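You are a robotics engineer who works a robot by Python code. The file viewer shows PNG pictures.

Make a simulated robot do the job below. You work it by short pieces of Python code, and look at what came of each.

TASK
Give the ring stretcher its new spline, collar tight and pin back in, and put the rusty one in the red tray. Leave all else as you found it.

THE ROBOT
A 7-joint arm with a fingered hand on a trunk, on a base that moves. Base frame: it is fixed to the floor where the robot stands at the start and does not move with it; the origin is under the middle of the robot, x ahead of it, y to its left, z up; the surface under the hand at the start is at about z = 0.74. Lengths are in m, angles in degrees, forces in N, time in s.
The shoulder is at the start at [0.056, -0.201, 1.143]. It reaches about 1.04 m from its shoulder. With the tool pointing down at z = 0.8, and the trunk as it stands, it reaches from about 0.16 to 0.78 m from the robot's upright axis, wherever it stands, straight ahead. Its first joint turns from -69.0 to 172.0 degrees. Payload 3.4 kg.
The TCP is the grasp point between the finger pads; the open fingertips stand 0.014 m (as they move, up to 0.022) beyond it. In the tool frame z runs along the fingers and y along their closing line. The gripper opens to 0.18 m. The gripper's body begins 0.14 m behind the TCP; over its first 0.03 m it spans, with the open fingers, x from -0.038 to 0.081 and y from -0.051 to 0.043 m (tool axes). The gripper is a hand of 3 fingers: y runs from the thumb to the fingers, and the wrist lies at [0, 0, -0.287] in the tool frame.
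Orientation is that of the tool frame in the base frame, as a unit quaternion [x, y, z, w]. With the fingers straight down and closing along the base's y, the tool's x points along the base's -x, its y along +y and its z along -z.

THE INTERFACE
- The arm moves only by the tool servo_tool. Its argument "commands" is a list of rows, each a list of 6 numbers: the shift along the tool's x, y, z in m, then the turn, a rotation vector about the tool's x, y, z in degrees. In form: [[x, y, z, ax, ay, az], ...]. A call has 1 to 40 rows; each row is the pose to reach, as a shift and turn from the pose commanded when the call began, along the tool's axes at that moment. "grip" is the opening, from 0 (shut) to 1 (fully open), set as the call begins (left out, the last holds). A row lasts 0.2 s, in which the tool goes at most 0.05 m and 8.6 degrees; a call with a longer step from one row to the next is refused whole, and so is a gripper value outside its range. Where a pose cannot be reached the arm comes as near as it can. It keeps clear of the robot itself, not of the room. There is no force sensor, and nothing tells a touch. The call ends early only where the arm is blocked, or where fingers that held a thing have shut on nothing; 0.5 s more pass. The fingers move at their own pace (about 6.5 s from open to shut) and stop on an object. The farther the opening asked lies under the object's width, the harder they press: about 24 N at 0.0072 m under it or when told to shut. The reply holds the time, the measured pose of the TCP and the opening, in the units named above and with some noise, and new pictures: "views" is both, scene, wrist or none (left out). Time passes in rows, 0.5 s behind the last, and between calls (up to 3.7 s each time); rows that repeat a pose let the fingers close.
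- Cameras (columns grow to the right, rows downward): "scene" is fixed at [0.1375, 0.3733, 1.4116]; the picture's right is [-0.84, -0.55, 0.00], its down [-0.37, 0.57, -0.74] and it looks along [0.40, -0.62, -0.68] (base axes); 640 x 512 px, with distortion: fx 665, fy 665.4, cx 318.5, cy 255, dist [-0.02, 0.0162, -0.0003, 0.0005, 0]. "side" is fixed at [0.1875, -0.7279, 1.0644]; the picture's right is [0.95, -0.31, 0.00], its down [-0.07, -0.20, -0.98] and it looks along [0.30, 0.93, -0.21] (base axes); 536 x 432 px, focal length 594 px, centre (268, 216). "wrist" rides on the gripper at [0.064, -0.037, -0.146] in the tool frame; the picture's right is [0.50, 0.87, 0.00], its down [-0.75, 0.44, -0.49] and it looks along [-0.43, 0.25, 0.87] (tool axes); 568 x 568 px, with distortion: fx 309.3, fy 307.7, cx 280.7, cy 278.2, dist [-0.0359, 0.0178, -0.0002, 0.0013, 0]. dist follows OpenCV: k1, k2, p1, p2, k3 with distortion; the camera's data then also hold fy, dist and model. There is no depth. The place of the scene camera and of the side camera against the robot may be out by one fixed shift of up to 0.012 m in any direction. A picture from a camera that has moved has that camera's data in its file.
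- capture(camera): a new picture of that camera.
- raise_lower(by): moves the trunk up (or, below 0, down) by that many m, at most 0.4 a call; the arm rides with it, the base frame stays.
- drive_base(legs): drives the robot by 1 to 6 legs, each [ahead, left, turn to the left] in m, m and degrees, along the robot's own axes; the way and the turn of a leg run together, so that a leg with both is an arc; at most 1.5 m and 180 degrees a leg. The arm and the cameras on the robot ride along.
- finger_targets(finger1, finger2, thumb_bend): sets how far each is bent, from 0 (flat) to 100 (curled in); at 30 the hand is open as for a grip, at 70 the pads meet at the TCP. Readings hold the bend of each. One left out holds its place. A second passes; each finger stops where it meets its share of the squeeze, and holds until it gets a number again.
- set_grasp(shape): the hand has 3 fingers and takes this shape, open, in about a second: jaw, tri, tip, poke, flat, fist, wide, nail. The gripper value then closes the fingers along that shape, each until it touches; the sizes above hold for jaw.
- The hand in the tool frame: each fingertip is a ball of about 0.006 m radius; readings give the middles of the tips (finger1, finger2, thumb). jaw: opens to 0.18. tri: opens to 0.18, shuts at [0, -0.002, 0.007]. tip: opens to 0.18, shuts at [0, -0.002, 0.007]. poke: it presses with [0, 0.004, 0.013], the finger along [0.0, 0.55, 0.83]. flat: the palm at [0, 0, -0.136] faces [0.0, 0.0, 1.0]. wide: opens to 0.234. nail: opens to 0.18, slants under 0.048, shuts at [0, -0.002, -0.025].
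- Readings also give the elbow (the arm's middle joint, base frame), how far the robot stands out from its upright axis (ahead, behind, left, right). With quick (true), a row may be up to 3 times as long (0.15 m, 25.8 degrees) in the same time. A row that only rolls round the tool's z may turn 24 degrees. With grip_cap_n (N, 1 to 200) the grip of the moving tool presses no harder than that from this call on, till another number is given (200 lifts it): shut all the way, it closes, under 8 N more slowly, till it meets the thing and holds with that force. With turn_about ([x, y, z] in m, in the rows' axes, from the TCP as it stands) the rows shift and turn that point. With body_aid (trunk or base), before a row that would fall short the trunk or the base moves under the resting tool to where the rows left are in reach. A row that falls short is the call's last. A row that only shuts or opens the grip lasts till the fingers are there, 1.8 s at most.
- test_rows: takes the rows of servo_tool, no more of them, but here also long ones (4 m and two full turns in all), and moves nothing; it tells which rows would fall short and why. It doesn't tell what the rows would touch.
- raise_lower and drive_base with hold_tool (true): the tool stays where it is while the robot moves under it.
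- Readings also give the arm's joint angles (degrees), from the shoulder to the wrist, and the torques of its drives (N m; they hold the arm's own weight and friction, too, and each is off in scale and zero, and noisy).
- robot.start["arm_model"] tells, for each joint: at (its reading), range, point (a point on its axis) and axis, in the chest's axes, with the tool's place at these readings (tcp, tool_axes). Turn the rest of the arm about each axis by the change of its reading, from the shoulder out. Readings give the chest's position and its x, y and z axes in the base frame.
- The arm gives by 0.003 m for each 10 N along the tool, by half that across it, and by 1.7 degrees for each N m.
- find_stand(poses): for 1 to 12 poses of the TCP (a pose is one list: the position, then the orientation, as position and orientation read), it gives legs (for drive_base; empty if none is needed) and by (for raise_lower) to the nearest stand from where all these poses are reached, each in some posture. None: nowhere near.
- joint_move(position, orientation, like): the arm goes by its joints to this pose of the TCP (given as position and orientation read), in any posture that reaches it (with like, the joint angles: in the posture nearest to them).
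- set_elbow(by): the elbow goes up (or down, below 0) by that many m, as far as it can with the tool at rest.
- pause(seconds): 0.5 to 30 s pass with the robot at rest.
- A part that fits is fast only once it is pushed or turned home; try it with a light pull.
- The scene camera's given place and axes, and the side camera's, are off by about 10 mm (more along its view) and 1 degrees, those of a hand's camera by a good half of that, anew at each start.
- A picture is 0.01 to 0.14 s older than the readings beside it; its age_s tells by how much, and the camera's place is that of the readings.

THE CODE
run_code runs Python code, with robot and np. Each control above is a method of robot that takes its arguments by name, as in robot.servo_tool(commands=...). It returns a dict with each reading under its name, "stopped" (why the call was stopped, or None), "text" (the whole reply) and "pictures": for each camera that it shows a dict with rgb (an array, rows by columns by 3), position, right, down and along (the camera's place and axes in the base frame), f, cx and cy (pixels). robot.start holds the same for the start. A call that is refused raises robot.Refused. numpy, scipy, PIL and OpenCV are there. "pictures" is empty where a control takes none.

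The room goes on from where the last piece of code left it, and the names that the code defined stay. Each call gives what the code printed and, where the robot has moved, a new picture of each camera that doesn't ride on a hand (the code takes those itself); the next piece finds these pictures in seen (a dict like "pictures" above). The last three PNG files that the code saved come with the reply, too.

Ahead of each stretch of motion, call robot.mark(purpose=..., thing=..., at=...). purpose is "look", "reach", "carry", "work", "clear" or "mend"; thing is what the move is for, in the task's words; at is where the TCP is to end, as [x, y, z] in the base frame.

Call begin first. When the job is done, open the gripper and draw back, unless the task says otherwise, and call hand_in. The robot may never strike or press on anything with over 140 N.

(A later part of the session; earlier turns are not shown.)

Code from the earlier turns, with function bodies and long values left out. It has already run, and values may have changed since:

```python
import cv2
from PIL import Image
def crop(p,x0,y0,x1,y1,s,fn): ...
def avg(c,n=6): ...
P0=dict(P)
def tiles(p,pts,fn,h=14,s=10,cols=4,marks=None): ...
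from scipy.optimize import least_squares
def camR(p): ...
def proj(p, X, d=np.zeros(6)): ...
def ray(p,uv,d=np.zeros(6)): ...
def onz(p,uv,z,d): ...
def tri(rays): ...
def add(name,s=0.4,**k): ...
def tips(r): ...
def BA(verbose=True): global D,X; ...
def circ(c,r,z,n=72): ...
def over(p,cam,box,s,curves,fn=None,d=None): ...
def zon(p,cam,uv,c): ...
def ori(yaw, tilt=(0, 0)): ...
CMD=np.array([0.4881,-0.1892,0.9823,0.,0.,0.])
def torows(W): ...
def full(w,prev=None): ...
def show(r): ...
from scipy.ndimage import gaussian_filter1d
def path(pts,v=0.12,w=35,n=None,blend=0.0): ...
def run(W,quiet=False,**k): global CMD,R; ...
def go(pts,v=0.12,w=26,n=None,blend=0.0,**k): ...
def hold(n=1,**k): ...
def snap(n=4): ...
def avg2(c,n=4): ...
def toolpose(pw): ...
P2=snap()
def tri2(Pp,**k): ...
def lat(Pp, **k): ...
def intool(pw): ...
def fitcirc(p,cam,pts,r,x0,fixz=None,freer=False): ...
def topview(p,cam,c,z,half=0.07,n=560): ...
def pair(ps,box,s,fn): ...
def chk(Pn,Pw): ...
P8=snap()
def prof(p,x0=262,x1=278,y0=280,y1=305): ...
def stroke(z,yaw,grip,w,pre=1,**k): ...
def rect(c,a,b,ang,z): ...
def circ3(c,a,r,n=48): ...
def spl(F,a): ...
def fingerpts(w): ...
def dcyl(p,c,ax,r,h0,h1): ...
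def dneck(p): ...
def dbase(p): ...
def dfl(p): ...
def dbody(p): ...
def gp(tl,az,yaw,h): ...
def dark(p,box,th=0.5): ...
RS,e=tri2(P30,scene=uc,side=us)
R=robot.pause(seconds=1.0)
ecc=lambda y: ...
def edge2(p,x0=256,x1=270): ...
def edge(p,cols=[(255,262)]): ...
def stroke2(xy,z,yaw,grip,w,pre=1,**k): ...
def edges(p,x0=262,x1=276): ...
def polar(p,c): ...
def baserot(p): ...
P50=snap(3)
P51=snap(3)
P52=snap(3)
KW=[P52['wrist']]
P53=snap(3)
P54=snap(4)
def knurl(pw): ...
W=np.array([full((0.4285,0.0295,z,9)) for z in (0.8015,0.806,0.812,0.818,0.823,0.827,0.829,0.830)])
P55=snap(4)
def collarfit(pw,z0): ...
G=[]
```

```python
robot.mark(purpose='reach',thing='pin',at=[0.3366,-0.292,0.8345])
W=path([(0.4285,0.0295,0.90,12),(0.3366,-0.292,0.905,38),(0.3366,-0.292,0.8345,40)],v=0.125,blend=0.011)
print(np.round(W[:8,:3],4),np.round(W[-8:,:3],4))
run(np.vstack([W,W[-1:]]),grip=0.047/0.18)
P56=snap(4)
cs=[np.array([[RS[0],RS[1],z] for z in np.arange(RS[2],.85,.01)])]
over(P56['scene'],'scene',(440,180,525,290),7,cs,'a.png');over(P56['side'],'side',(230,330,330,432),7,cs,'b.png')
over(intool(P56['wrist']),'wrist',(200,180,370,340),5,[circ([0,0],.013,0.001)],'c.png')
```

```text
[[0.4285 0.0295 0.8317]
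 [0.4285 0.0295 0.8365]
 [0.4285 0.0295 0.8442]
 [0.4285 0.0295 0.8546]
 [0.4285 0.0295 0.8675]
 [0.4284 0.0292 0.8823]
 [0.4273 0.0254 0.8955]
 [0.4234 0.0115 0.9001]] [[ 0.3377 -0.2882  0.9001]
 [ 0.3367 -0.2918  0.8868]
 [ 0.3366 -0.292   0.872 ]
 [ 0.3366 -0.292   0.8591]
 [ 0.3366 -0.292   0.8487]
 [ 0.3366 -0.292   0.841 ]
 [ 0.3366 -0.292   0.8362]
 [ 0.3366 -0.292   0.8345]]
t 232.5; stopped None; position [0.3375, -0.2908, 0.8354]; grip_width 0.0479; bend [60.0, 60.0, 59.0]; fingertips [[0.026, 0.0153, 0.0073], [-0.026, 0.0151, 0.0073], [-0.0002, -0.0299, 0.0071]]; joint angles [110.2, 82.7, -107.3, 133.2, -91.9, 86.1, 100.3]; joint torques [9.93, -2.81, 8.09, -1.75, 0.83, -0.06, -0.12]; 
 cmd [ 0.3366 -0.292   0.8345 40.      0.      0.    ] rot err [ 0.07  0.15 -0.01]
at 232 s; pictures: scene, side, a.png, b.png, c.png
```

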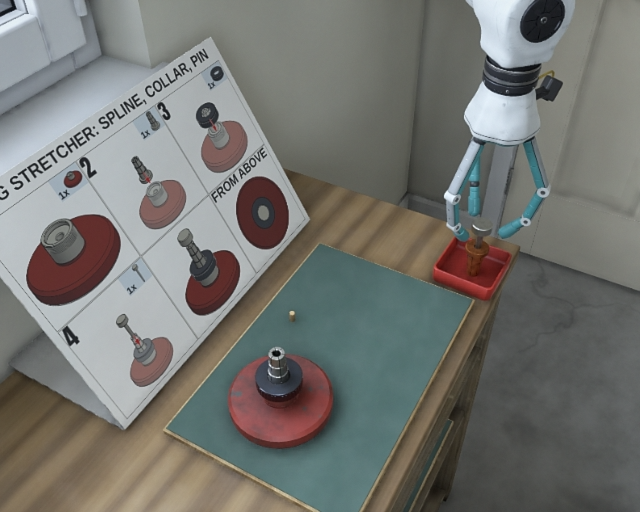

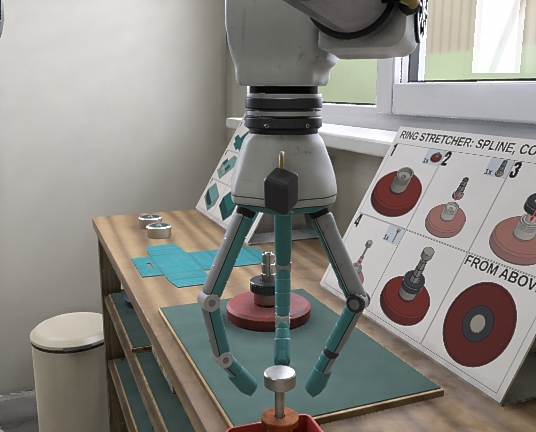

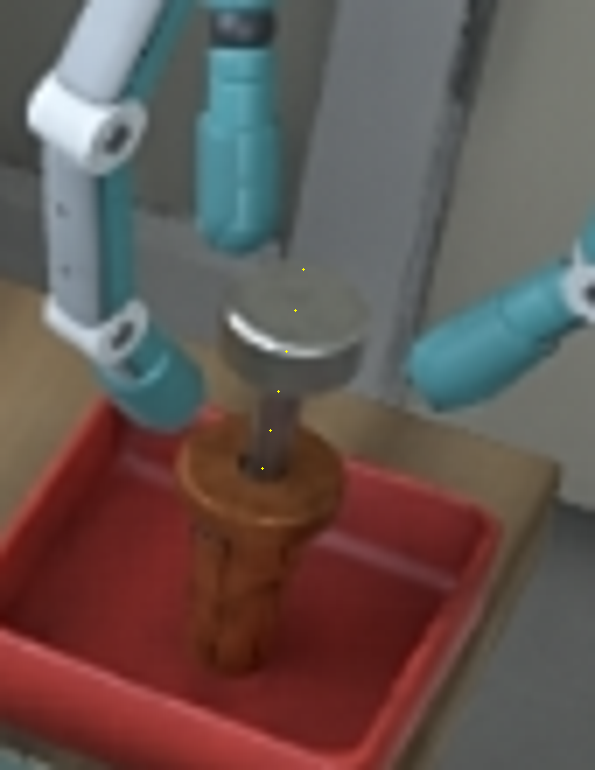

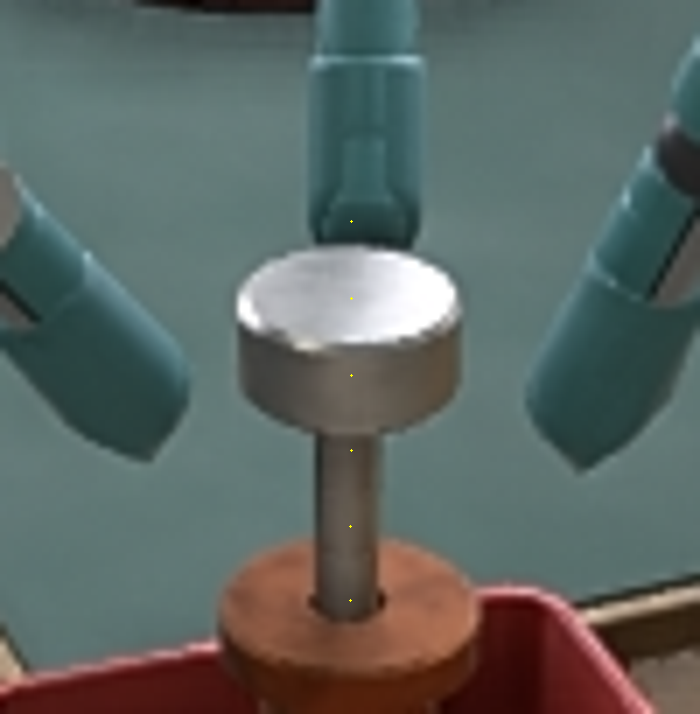

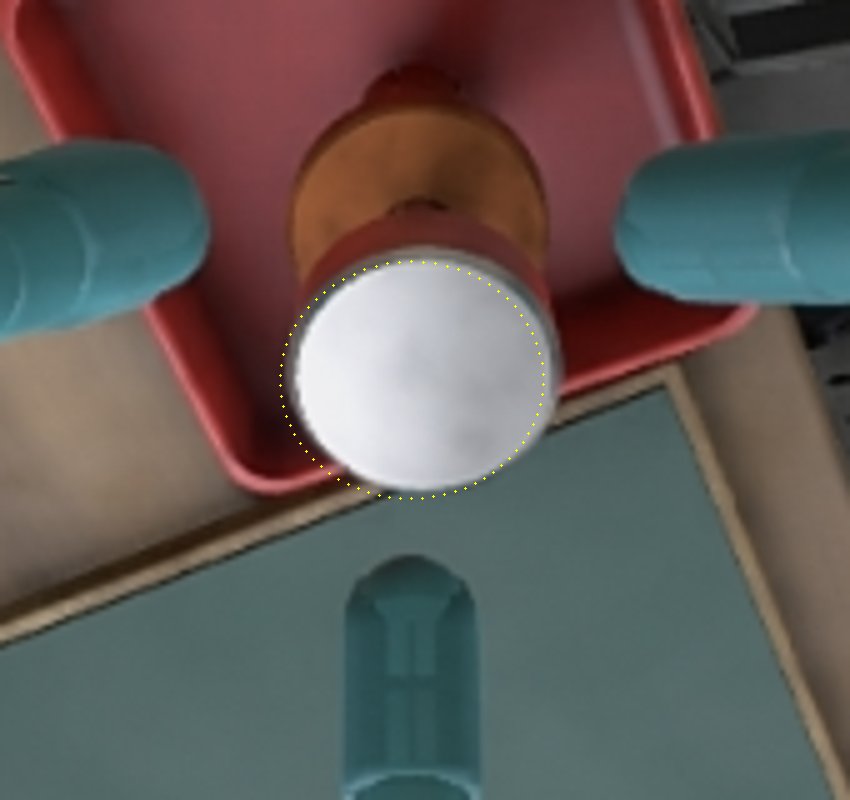

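```python
run([full((0.3352,-0.2924,0.8345))]*6,grip=0.016/0.18,grip_cap_n=9)
P57=snap(4)
pair([P56['scene'],P57['scene']],(450,205,510,285),8,'a.png');pair([P56['side'],P57['side']],(250,350,310,432),9,'b.png');pair([P56['wrist'],P57['wrist']],(240,185,330,290),6,'c.png')
```

```text
t 233.9; stopped None; position [0.3343, -0.2914, 0.8352]; grip_width 0.0239; bend [65.0, 65.0, 65.0]; fingertips [[0.0155, 0.0084, 0.0068], [-0.0158, 0.0089, 0.0068], [-0.0004, -0.0164, 0.0068]]; joint angles [110.1, 83.1, -107.3, 133.5, -92.0, 86.2, 100.3]; joint torques [10.96, -2.45, 8.34, -1.87, 1.01, 0.01, 0.0]; 
 cmd [ 0.3352 -0.2924  0.8345 40.      0.      0.    ] rot err [ 0.07  0.15 -0.01]
at 234 s; pictures: scene, side, a.png, b.png, c.png
```

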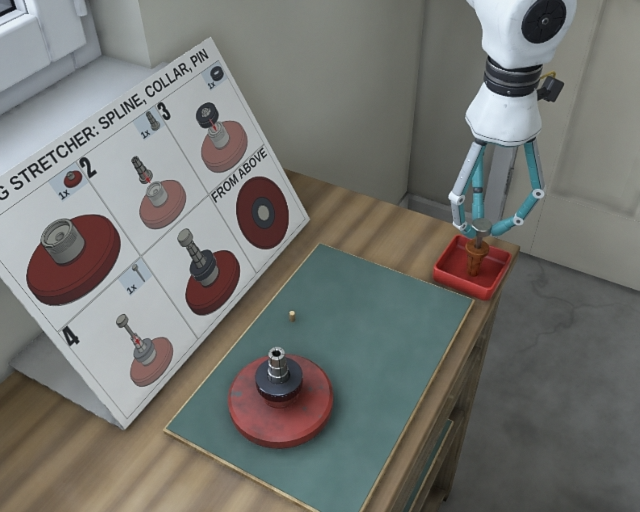

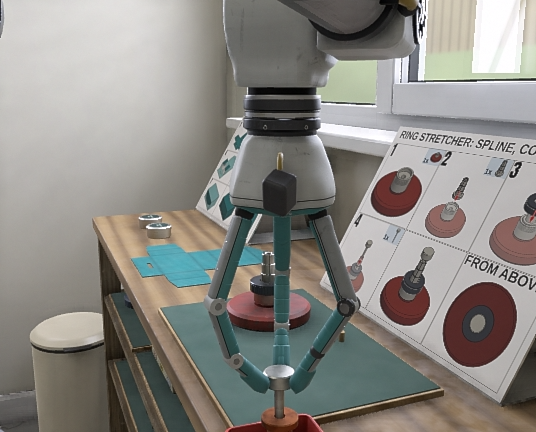

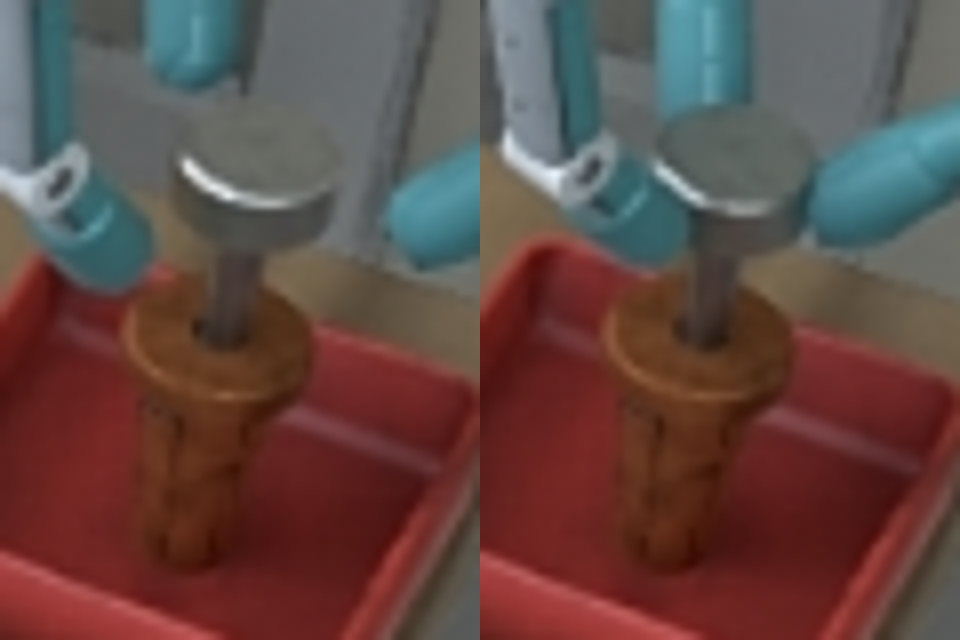

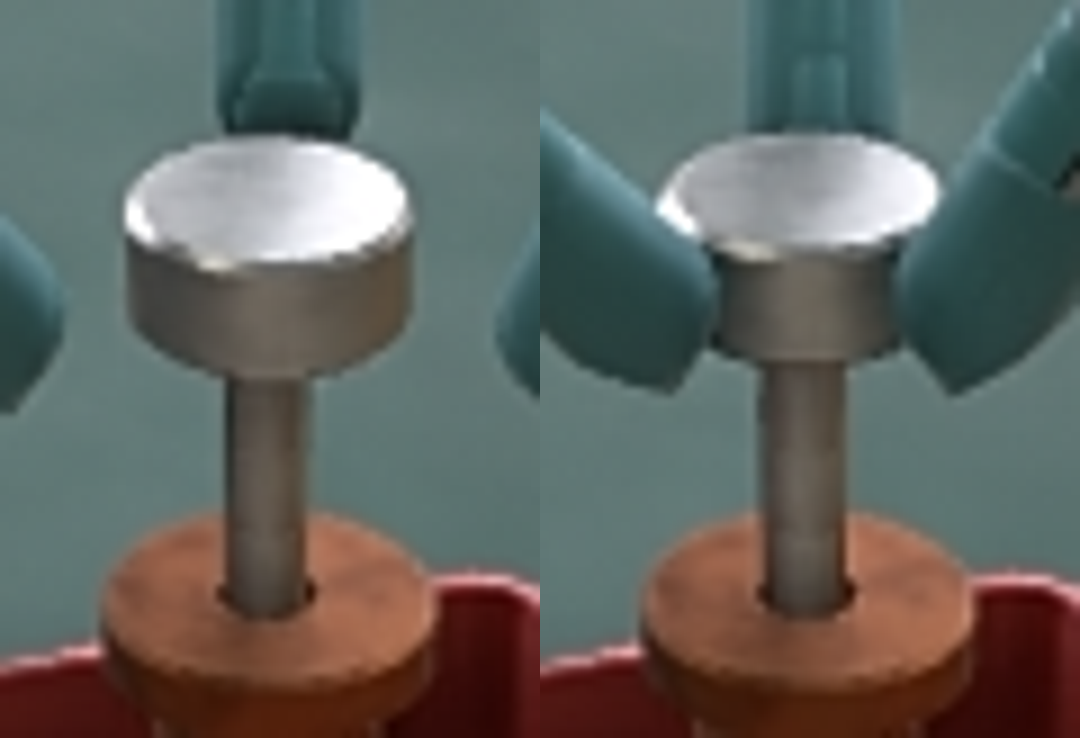

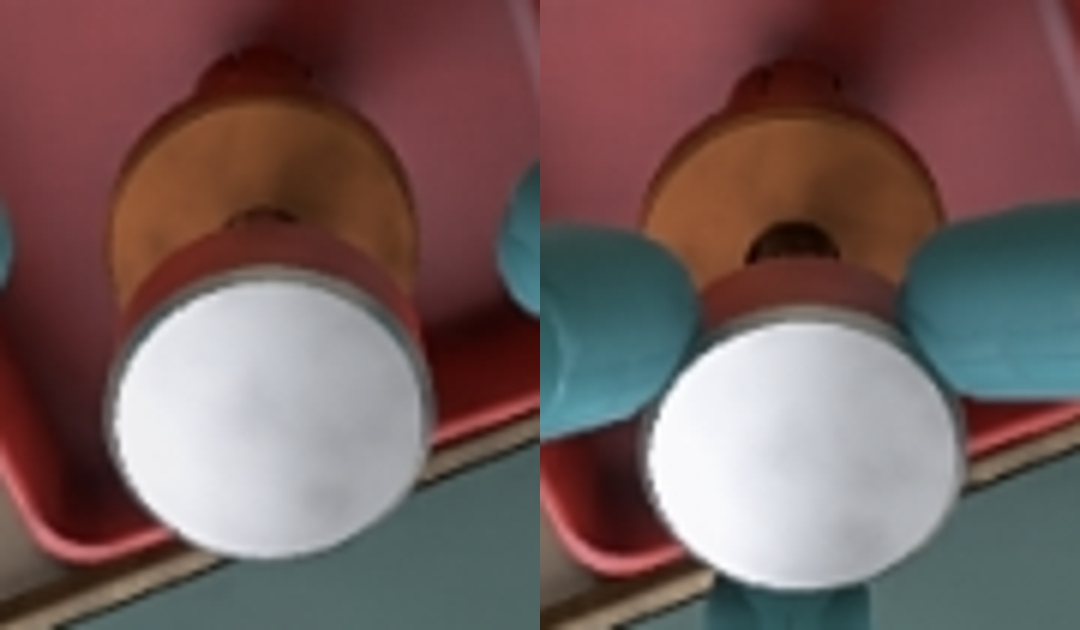

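```python
uc,_=dark(P57['scene'],(272,348,282,357)); print(uc)
S3,e=tri2(P55,scene=uc,side=(268.6,253.4)); print(S3,e)
robot.mark(purpose='carry',thing='pin',at=[float(S3[0]+.001),float(S3[1]-.002),0.865])
go([(0.3353,-0.2918,0.897)],v=0.035)
P58=snap(3)
over(P58['side'],'side',(235,290,325,432),6,cs,'b.png')
if R['grip_width']>0.02:
    tx,ty=S3[0]+0.0008,S3[1]-0.0015
    W=path([(0.3353,-0.2918,0.93),(tx,ty-0.04,0.962),(tx,ty,0.960),(tx,ty,0.9415)],v=0.11,blend=0.007)
    tt=robot.test_rows(commands=torows(W))['text']; print(tt, np.round(W[-6:,:3],4))
    if tt.startswith('every'):
        run(np.vstack([W,W[-1:],W[-1:]]))
        P59=snap(4)
        cs=[np.array([[S3[0],S3[1],z] for z in np.arange(S3[2],.95,.01)])]
        over(P59['scene'],'scene',(235,265,315,385),8,cs,'a.png');over(P59['side'],'side',(230,165,310,285),9,cs,'b.png');over(P59['wrist'],'wrist',(230,160,330,290),8,[],'c.png')
```

```text
[276.34683613 353.66575432]
[0.42896592 0.03543682 0.84409978] [0.09, 0.09]
t 237.4; stopped None; position [0.3349, -0.2914, 0.8981]; grip_width 0.0236; bend [65.0, 65.0, 65.0]; fingertips [[0.0152, 0.0092, 0.0072], [-0.0154, 0.0097, 0.0055], [-0.0005, -0.0148, 0.0064]]; joint angles [117.9, 82.8, -103.9, 133.2, -83.7, 93.5, 100.3]; joint torques [11.53, -4.34, 7.83, -3.28, 0.91, -0.05, -0.05]; 
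 cmd [ 0.3353 -0.2918  0.897  40.      0.      0.    ] rot err [ 0.11  0.04 -0.01]
every row is in reach
fingertips at the last pose, as now bent (base frame): [[0.412, 0.032, 0.936], [0.435, 0.052, 0.937], [0.439, 0.023, 0.937]] [[0.4298 0.0169 0.9608]
 [0.4298 0.028  0.9593]
 [0.4298 0.033  0.9541]
 [0.4298 0.0338 0.9476]
 [0.4298 0.0339 0.9431]
 [0.4298 0.0339 0.9415]]
t 243.3; stopped None; position [0.4289, 0.0352, 0.9422]; grip_width 0.0234; bend [65.0, 65.0, 65.0]; fingertips [[0.0152, 0.0092, 0.0072], [-0.0154, 0.0097, 0.0055], [0.0004, -0.0151, 0.0065]]; joint angles [118.3, 22.2, -101.3, 106.1, -72.1, 82.0, 130.7]; joint torques [22.43, 2.22, 9.55, -5.16, 0.84, -0.01, -0.08]; 
 cmd [ 0.4298  0.0339  0.9415 40.      0.      0.    ] rot err [-0.07 -0.15 -0.01]
at 243 s; pictures: scene, side, a.png, b.png, c.png
```

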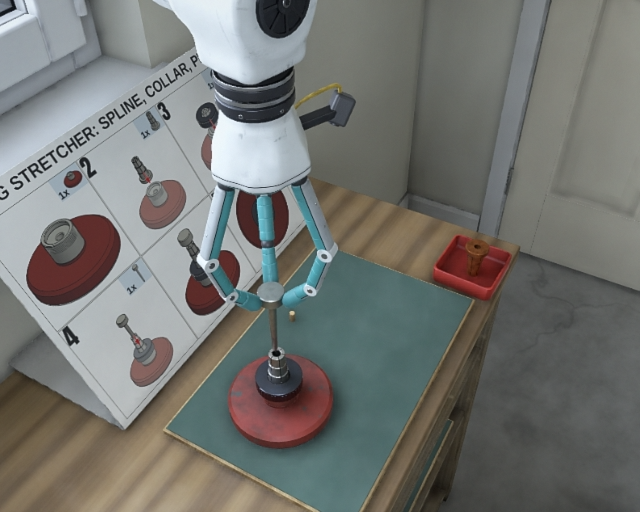

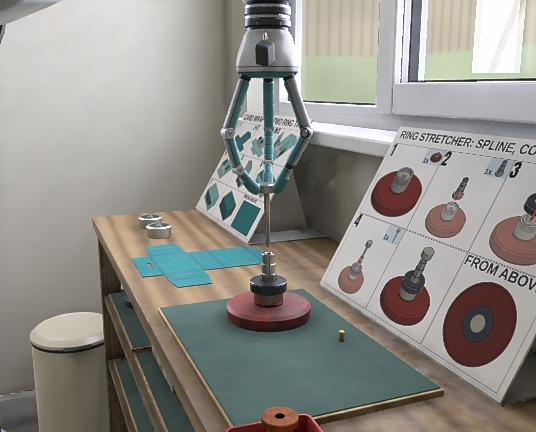

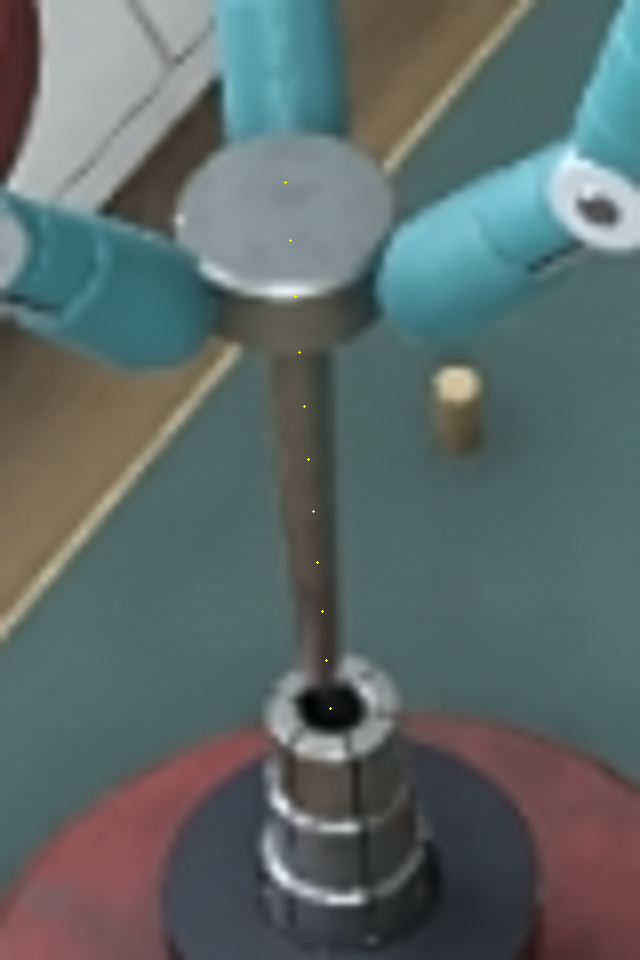

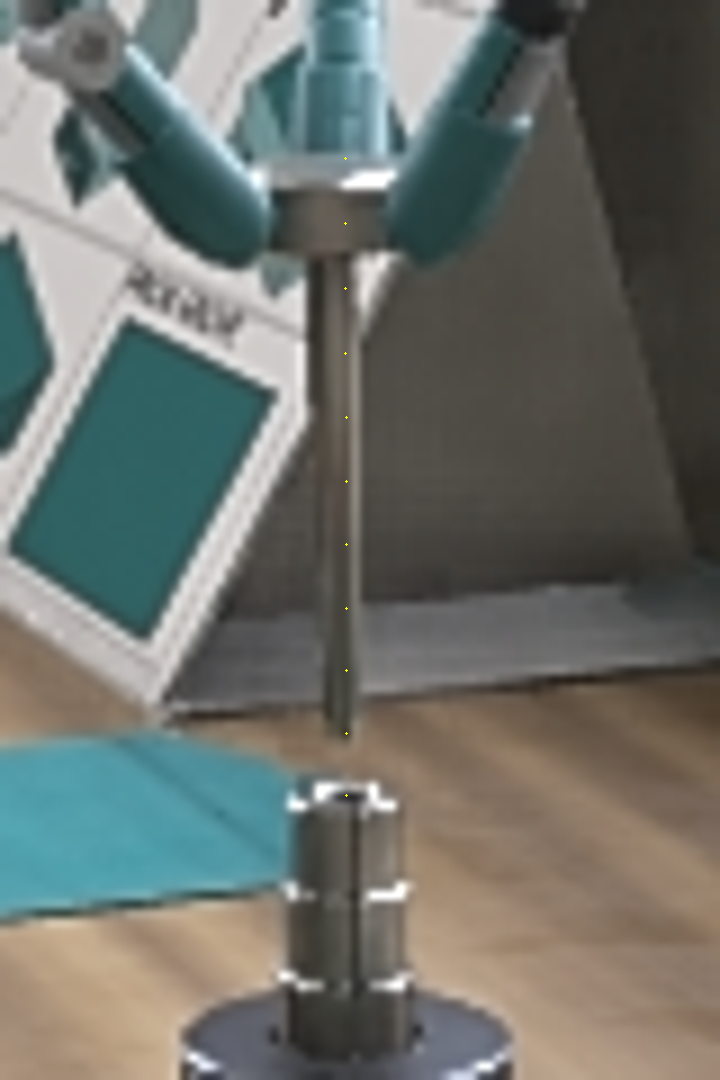

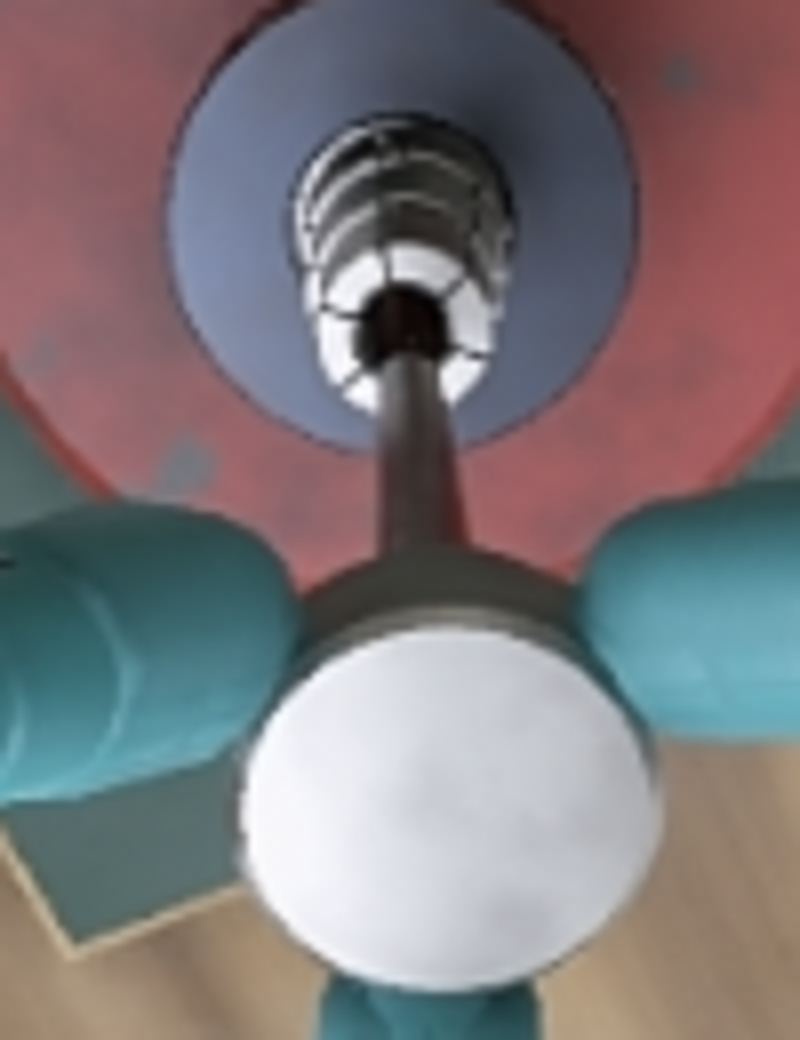

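```python
W=path([(CMD[0]+0.0016,CMD[1]-0.0025,0.936,40,0.8,1.0)],n=4); run(np.vstack([W,W[-1:]]))
P60=snap(4)
over(P60['scene'],'scene',(235,265,315,385),8,cs,'a.png');over(P60['side'],'side',(230,165,310,285),9,cs,'b.png');over(P60['wrist'],'wrist',(230,160,330,290),8,[],'c.png')
```

```text
t 244.5; stopped None; position [0.4313, 0.032, 0.9373]; grip_width 0.0235; bend [65.0, 65.0, 65.0]; fingertips [[0.0152, 0.0092, 0.0072], [-0.0154, 0.0097, 0.0055], [0.0004, -0.0151, 0.0065]]; joint angles [117.2, 23.0, -101.5, 105.7, -71.9, 81.6, 129.5]; joint torques [22.46, 1.03, 9.78, -4.72, 1.05, -0.14, 0.0]; 
 cmd [ 0.4314  0.0314  0.936  40.      0.8     1.    ] rot err [ 0.04  0.04 -0.01]
at 244 s; pictures: scene, side, a.png, b.png, c.png
```

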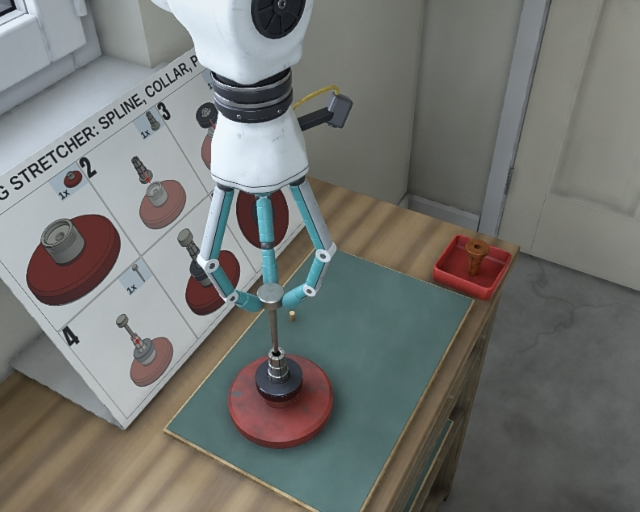

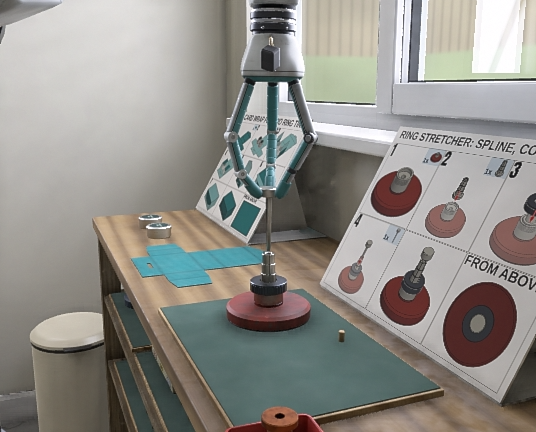

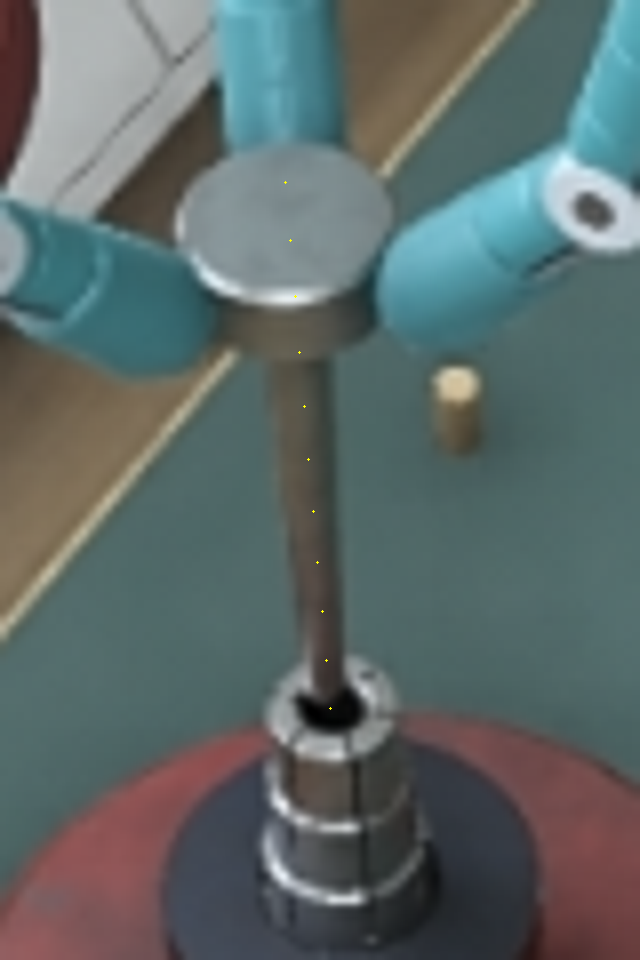

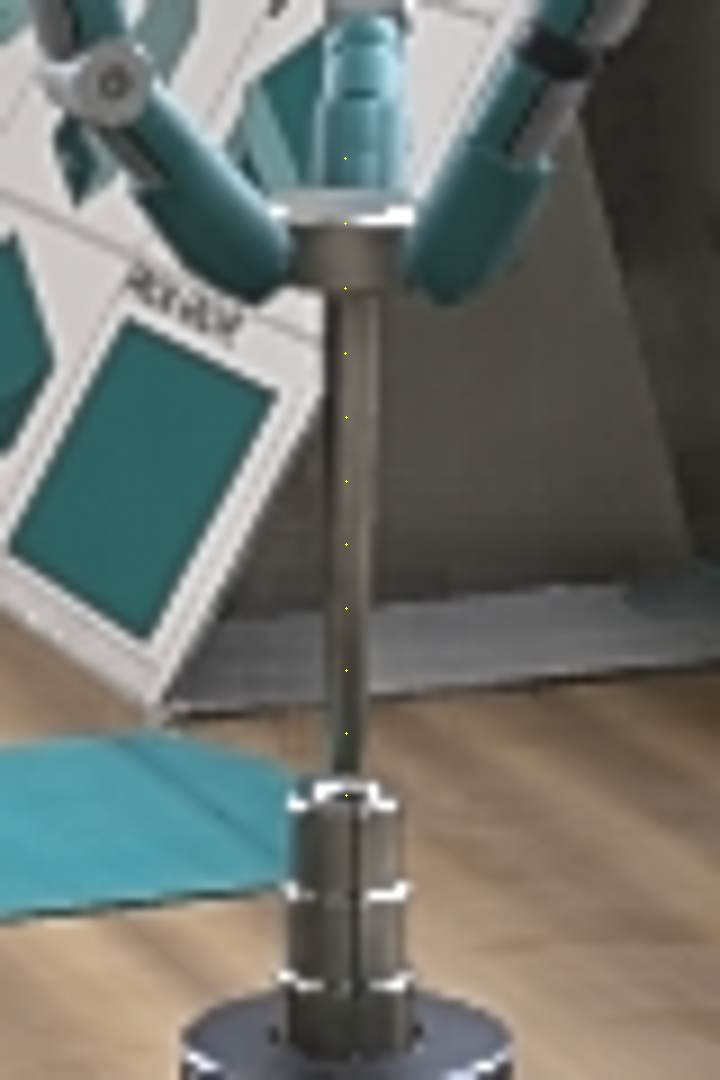

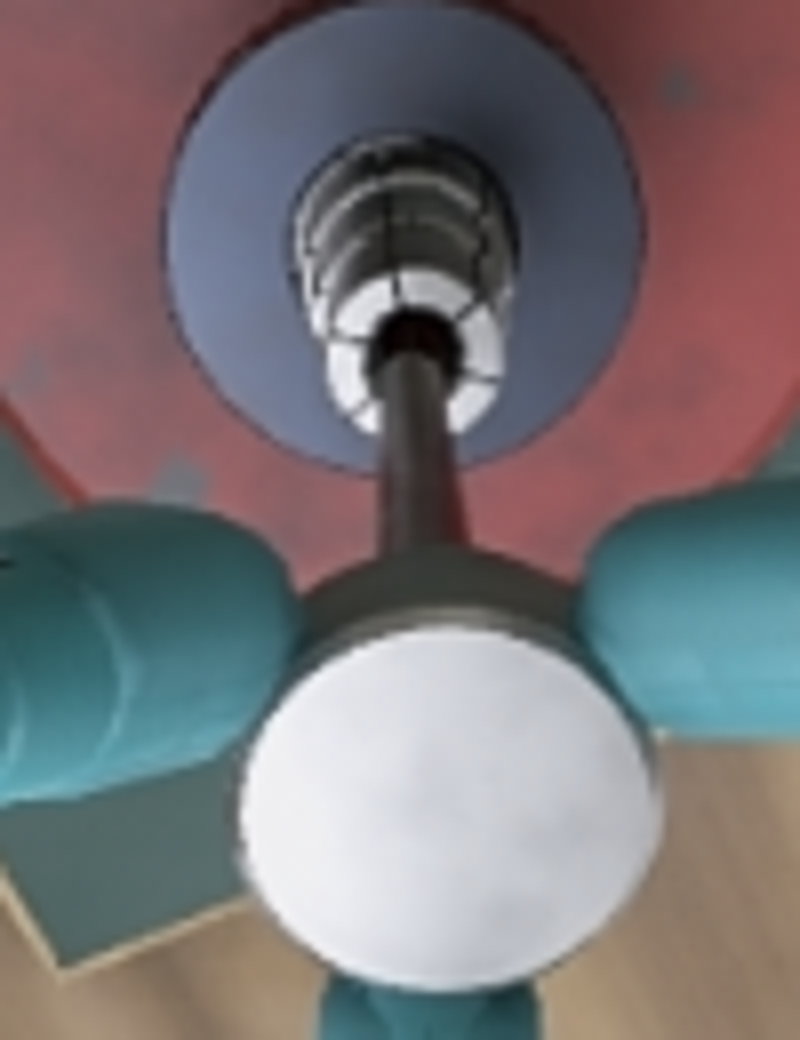

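```python
W=path([(CMD[0]-0.0005,CMD[1],0.8633)],v=0.035); run(np.vstack([W,W[-1:]]))
P61=snap(4)
pair([P2['scene'],P61['scene']],(240,310,320,410),7,'a.png');pair([P2['side'],P61['side']],(240,220,300,315),9,'b.png');pair([P60['wrist'],P61['wrist']],(235,165,330,295),6,'c.png')
```

```text
t 247.9; stopped None; position [0.4303, 0.033, 0.8659]; grip_width 0.0235; bend [65.0, 65.0, 65.0]; fingertips [[0.0136, 0.0092, 0.0071], [-0.0154, 0.0097, 0.0055], [0.0004, -0.0151, 0.0065]]; joint angles [111.5, 22.3, -105.4, 106.8, -78.8, 76.5, 131.4]; joint torques [23.37, 1.59, 9.9, -3.33, 0.83, 0.01, -0.02]; 
 cmd [ 0.4309  0.0314  0.8633 40.      0.8     1.    ] rot err [ 0.04  0.04 -0.01]
at 248 s; pictures: scene, side, a.png, b.png, c.png
```

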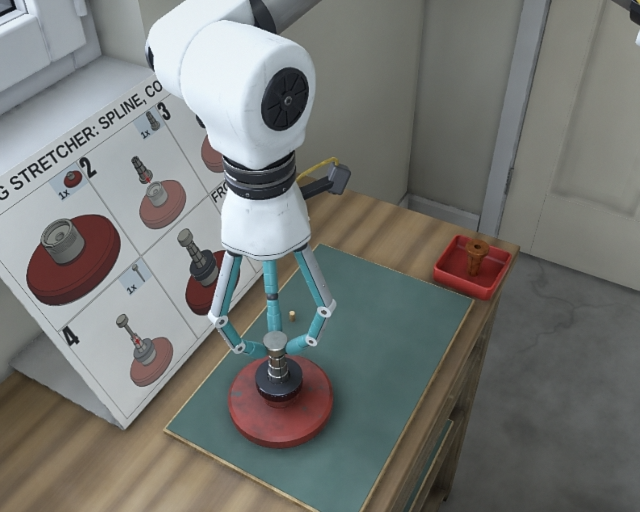

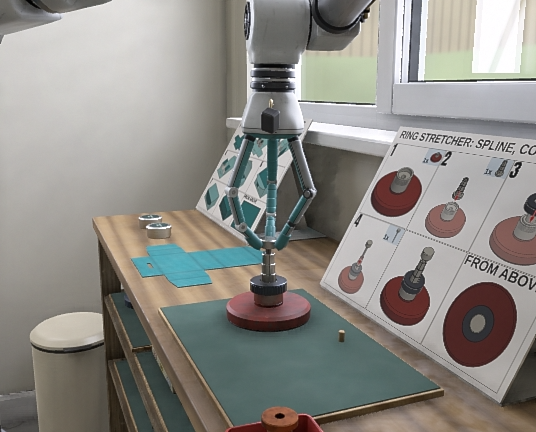

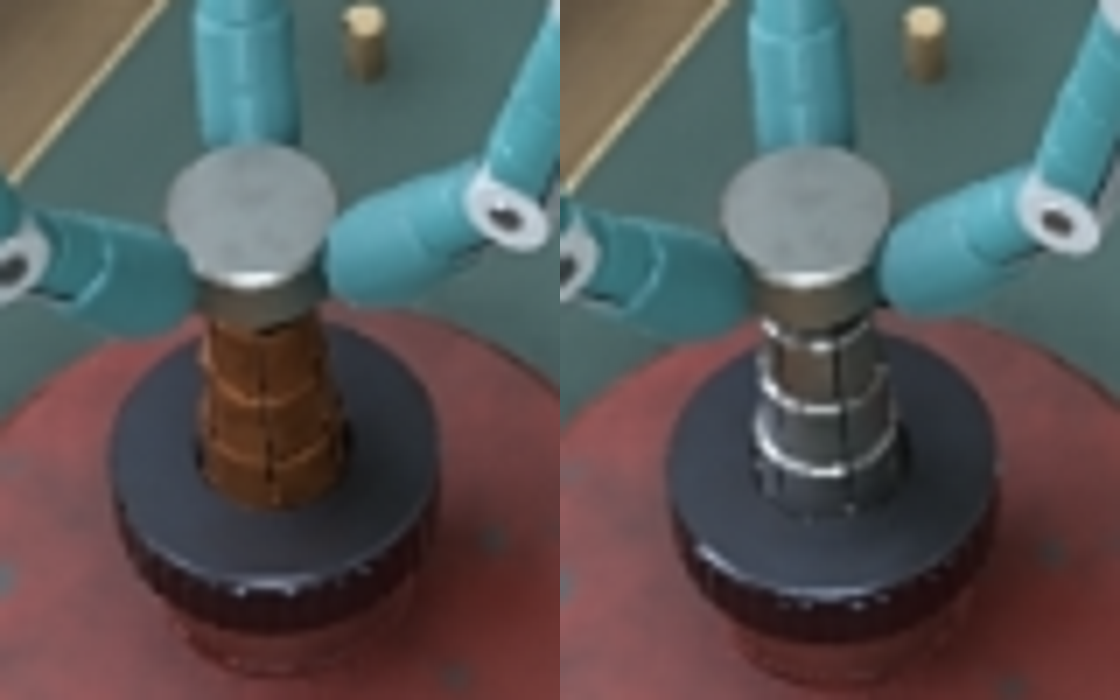

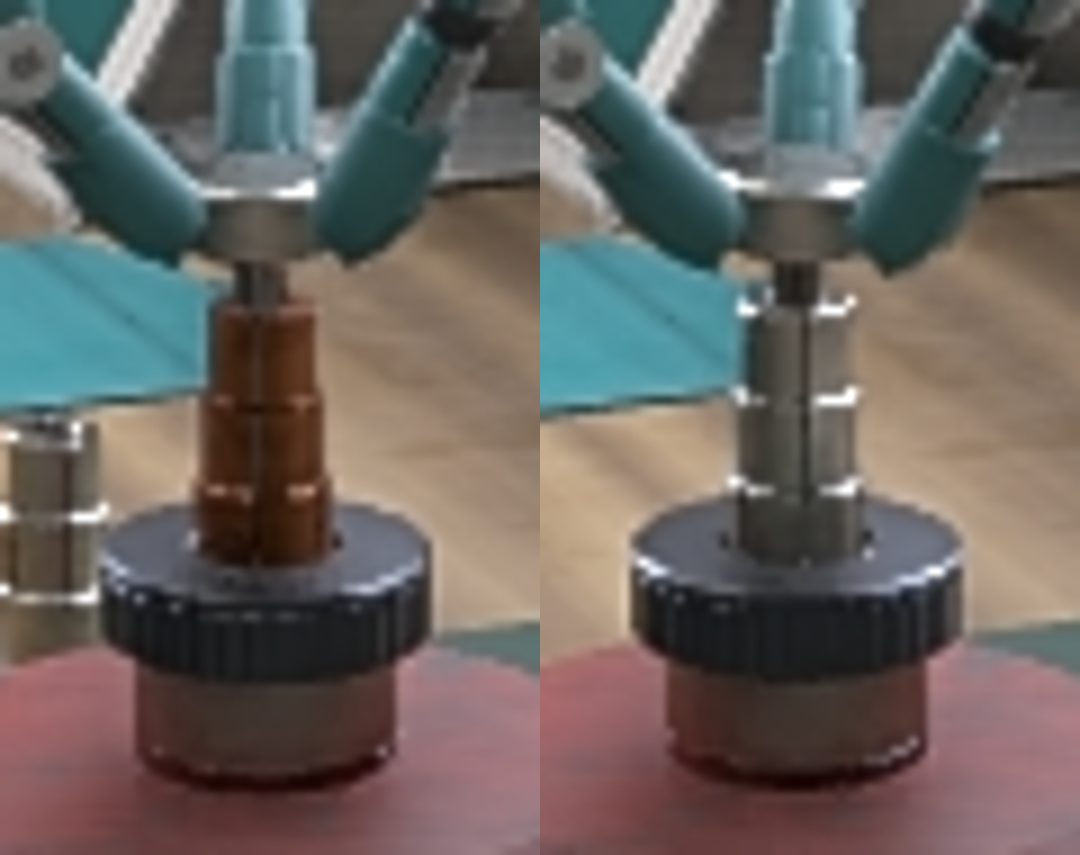

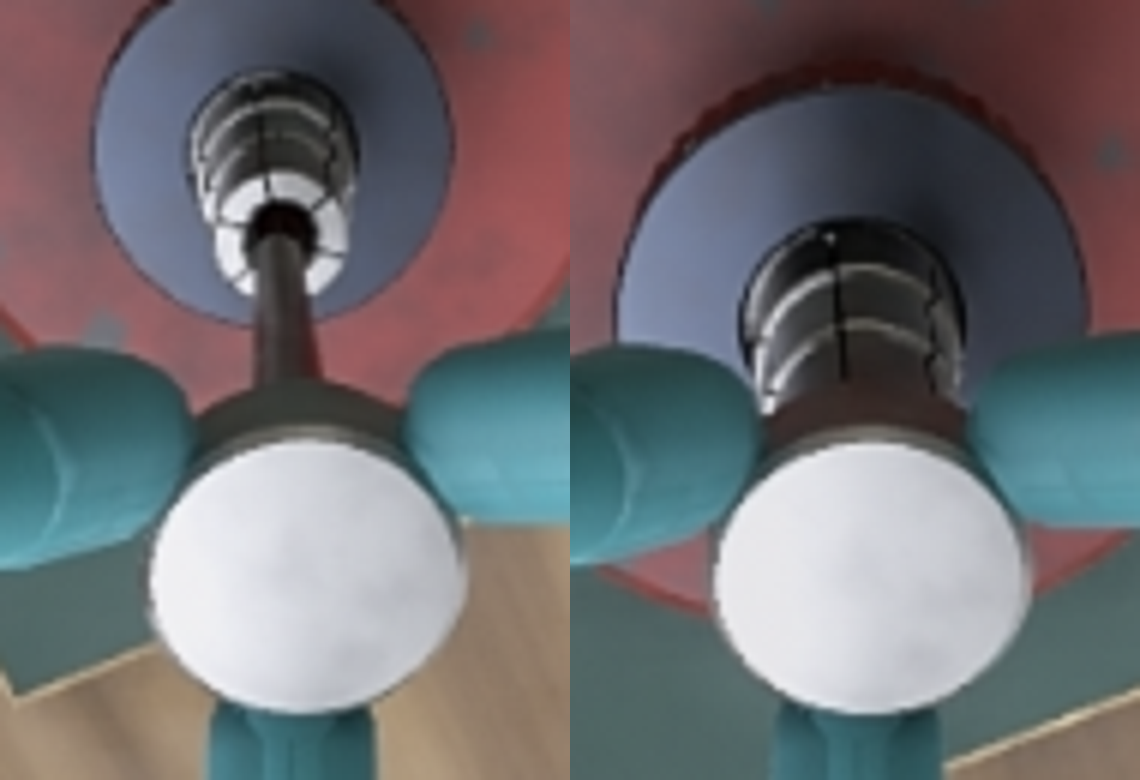

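```python
robot.mark(purpose='work',thing='pin',at=[float(CMD[0]),float(CMD[1]),0.8618])
W=path([(CMD[0],CMD[1]+0.0005,0.8618)],n=2); run(np.vstack([W,W[-1:]]))
robot.mark(purpose='clear',thing='pin',at=[0.44,-0.10,0.98])
W=path([(CMD[0],CMD[1],0.93,40,0.4,0.5),(0.44,-0.10,0.98,30,0,0)],v=0.12,blend=0.015)
run(np.vstack([[CMD.copy()],W]),grip=0.5)
P62=snap(5)
S2=S3[:2]; print(baserot(P62['scene']))
pair([P0['scene'],P62['scene']],(220,310,345,455),5,'a.png');pair([P0['side'],P62['side']],(235,225,305,335),8,'b.png');pair([P0['scene'],P62['scene']],(420,220,530,320),5,'c.png')
```

```text
t 248.6; stopped None; position [0.4305, 0.0314, 0.864]; grip_width 0.0236; bend [65.0, 65.0, 65.0]; fingertips [[0.0136, 0.0092, 0.0071], [-0.0157, 0.0083, 0.0059], [0.0003, -0.016, 0.0078]]; joint angles [111.4, 22.1, -105.4, 106.7, -78.9, 76.4, 131.5]; joint torques [21.95, 0.55, 9.08, -3.71, 0.83, -0.4, 0.04]; 
 cmd [ 0.4309  0.0319  0.8618 40.      0.8     1.    ] rot err [-0.07 -0.   -0.01]
t 253.3; stopped None; position [0.4393, -0.1008, 0.9803]; grip_width 0.0895; bend [50.0, 50.0, 50.0]; fingertips [[0.044, 0.0261, 0.007], [-0.0437, 0.0257, 0.0072], [0.0002, -0.0513, 0.0072]]; joint angles [123.0, 42.5, -102.3, 112.7, -70.7, 88.1, 127.6]; joint torques [20.91, -0.82, 9.35, -4.26, 0.97, 0.08, -0.02]; 
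 cmd [ 0.44 -0.1   0.98 30.    0.    0.  ] rot err [-0.08 -0.14  0.13]
(np.float64(-1.0), 0.89)
at 253 s; pictures: scene, side, a.png, b.png, c.png
```

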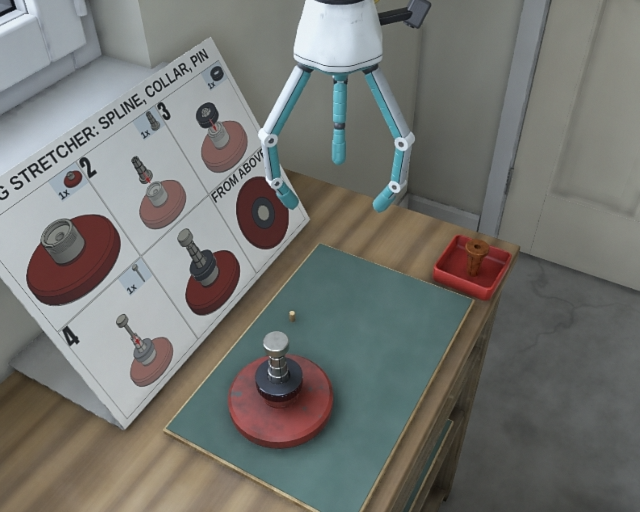

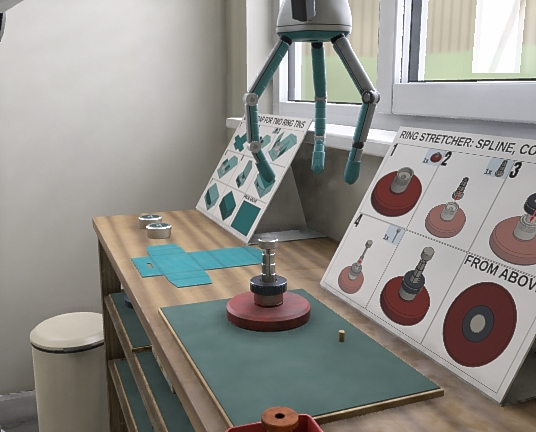

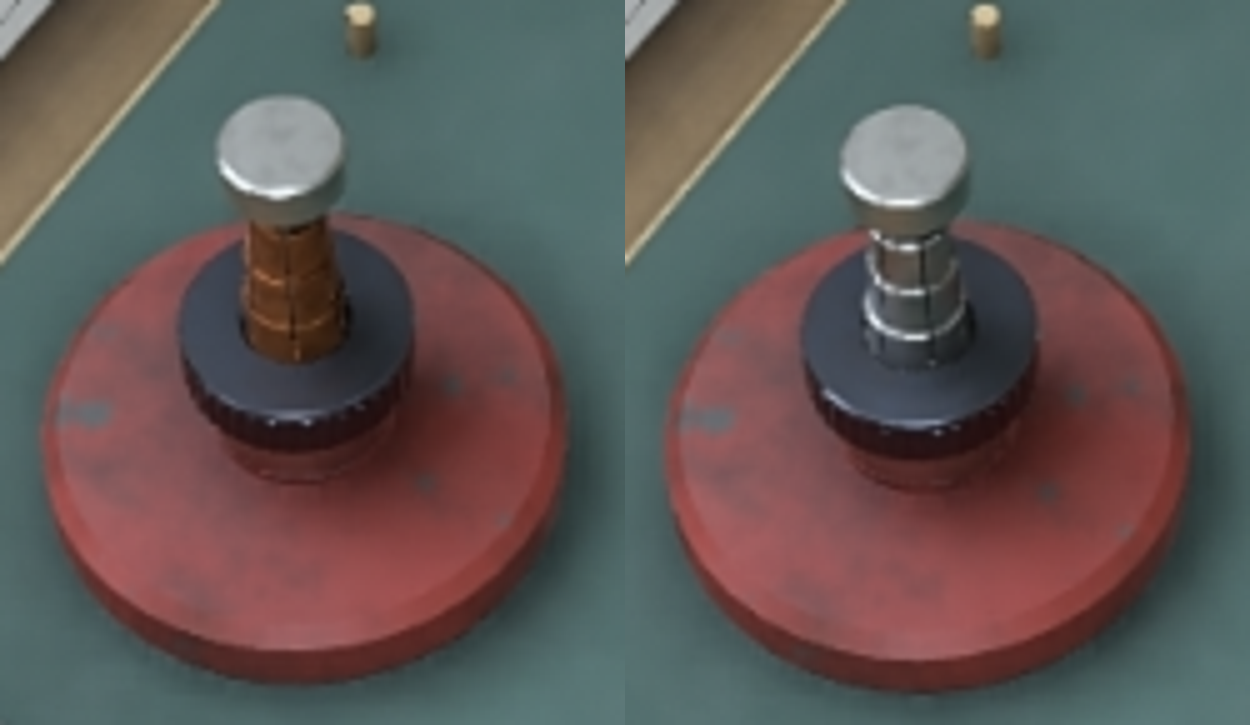

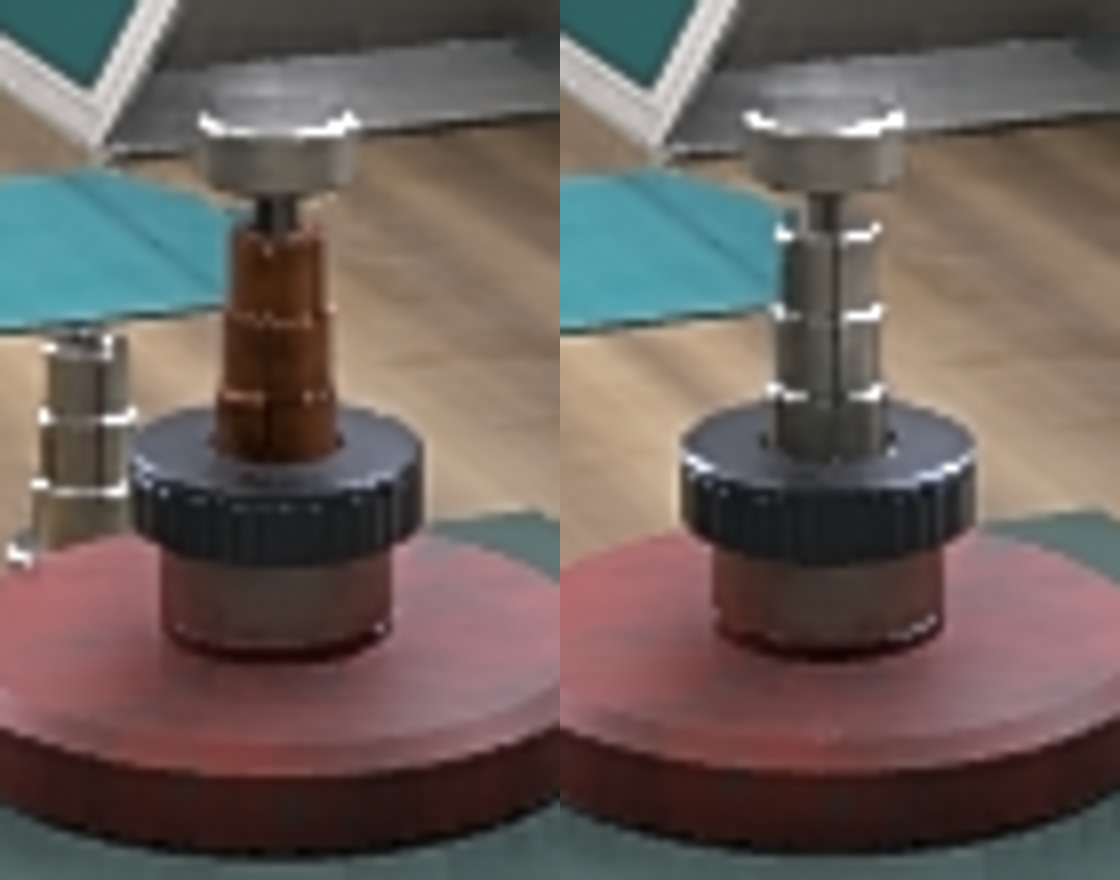

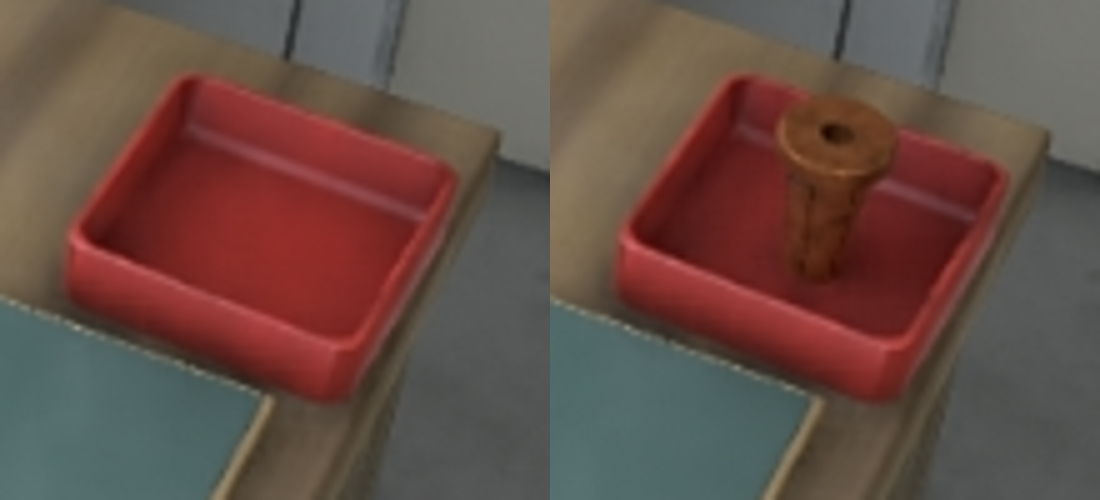

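Request:
hand_in()

```text
Handed in.
```

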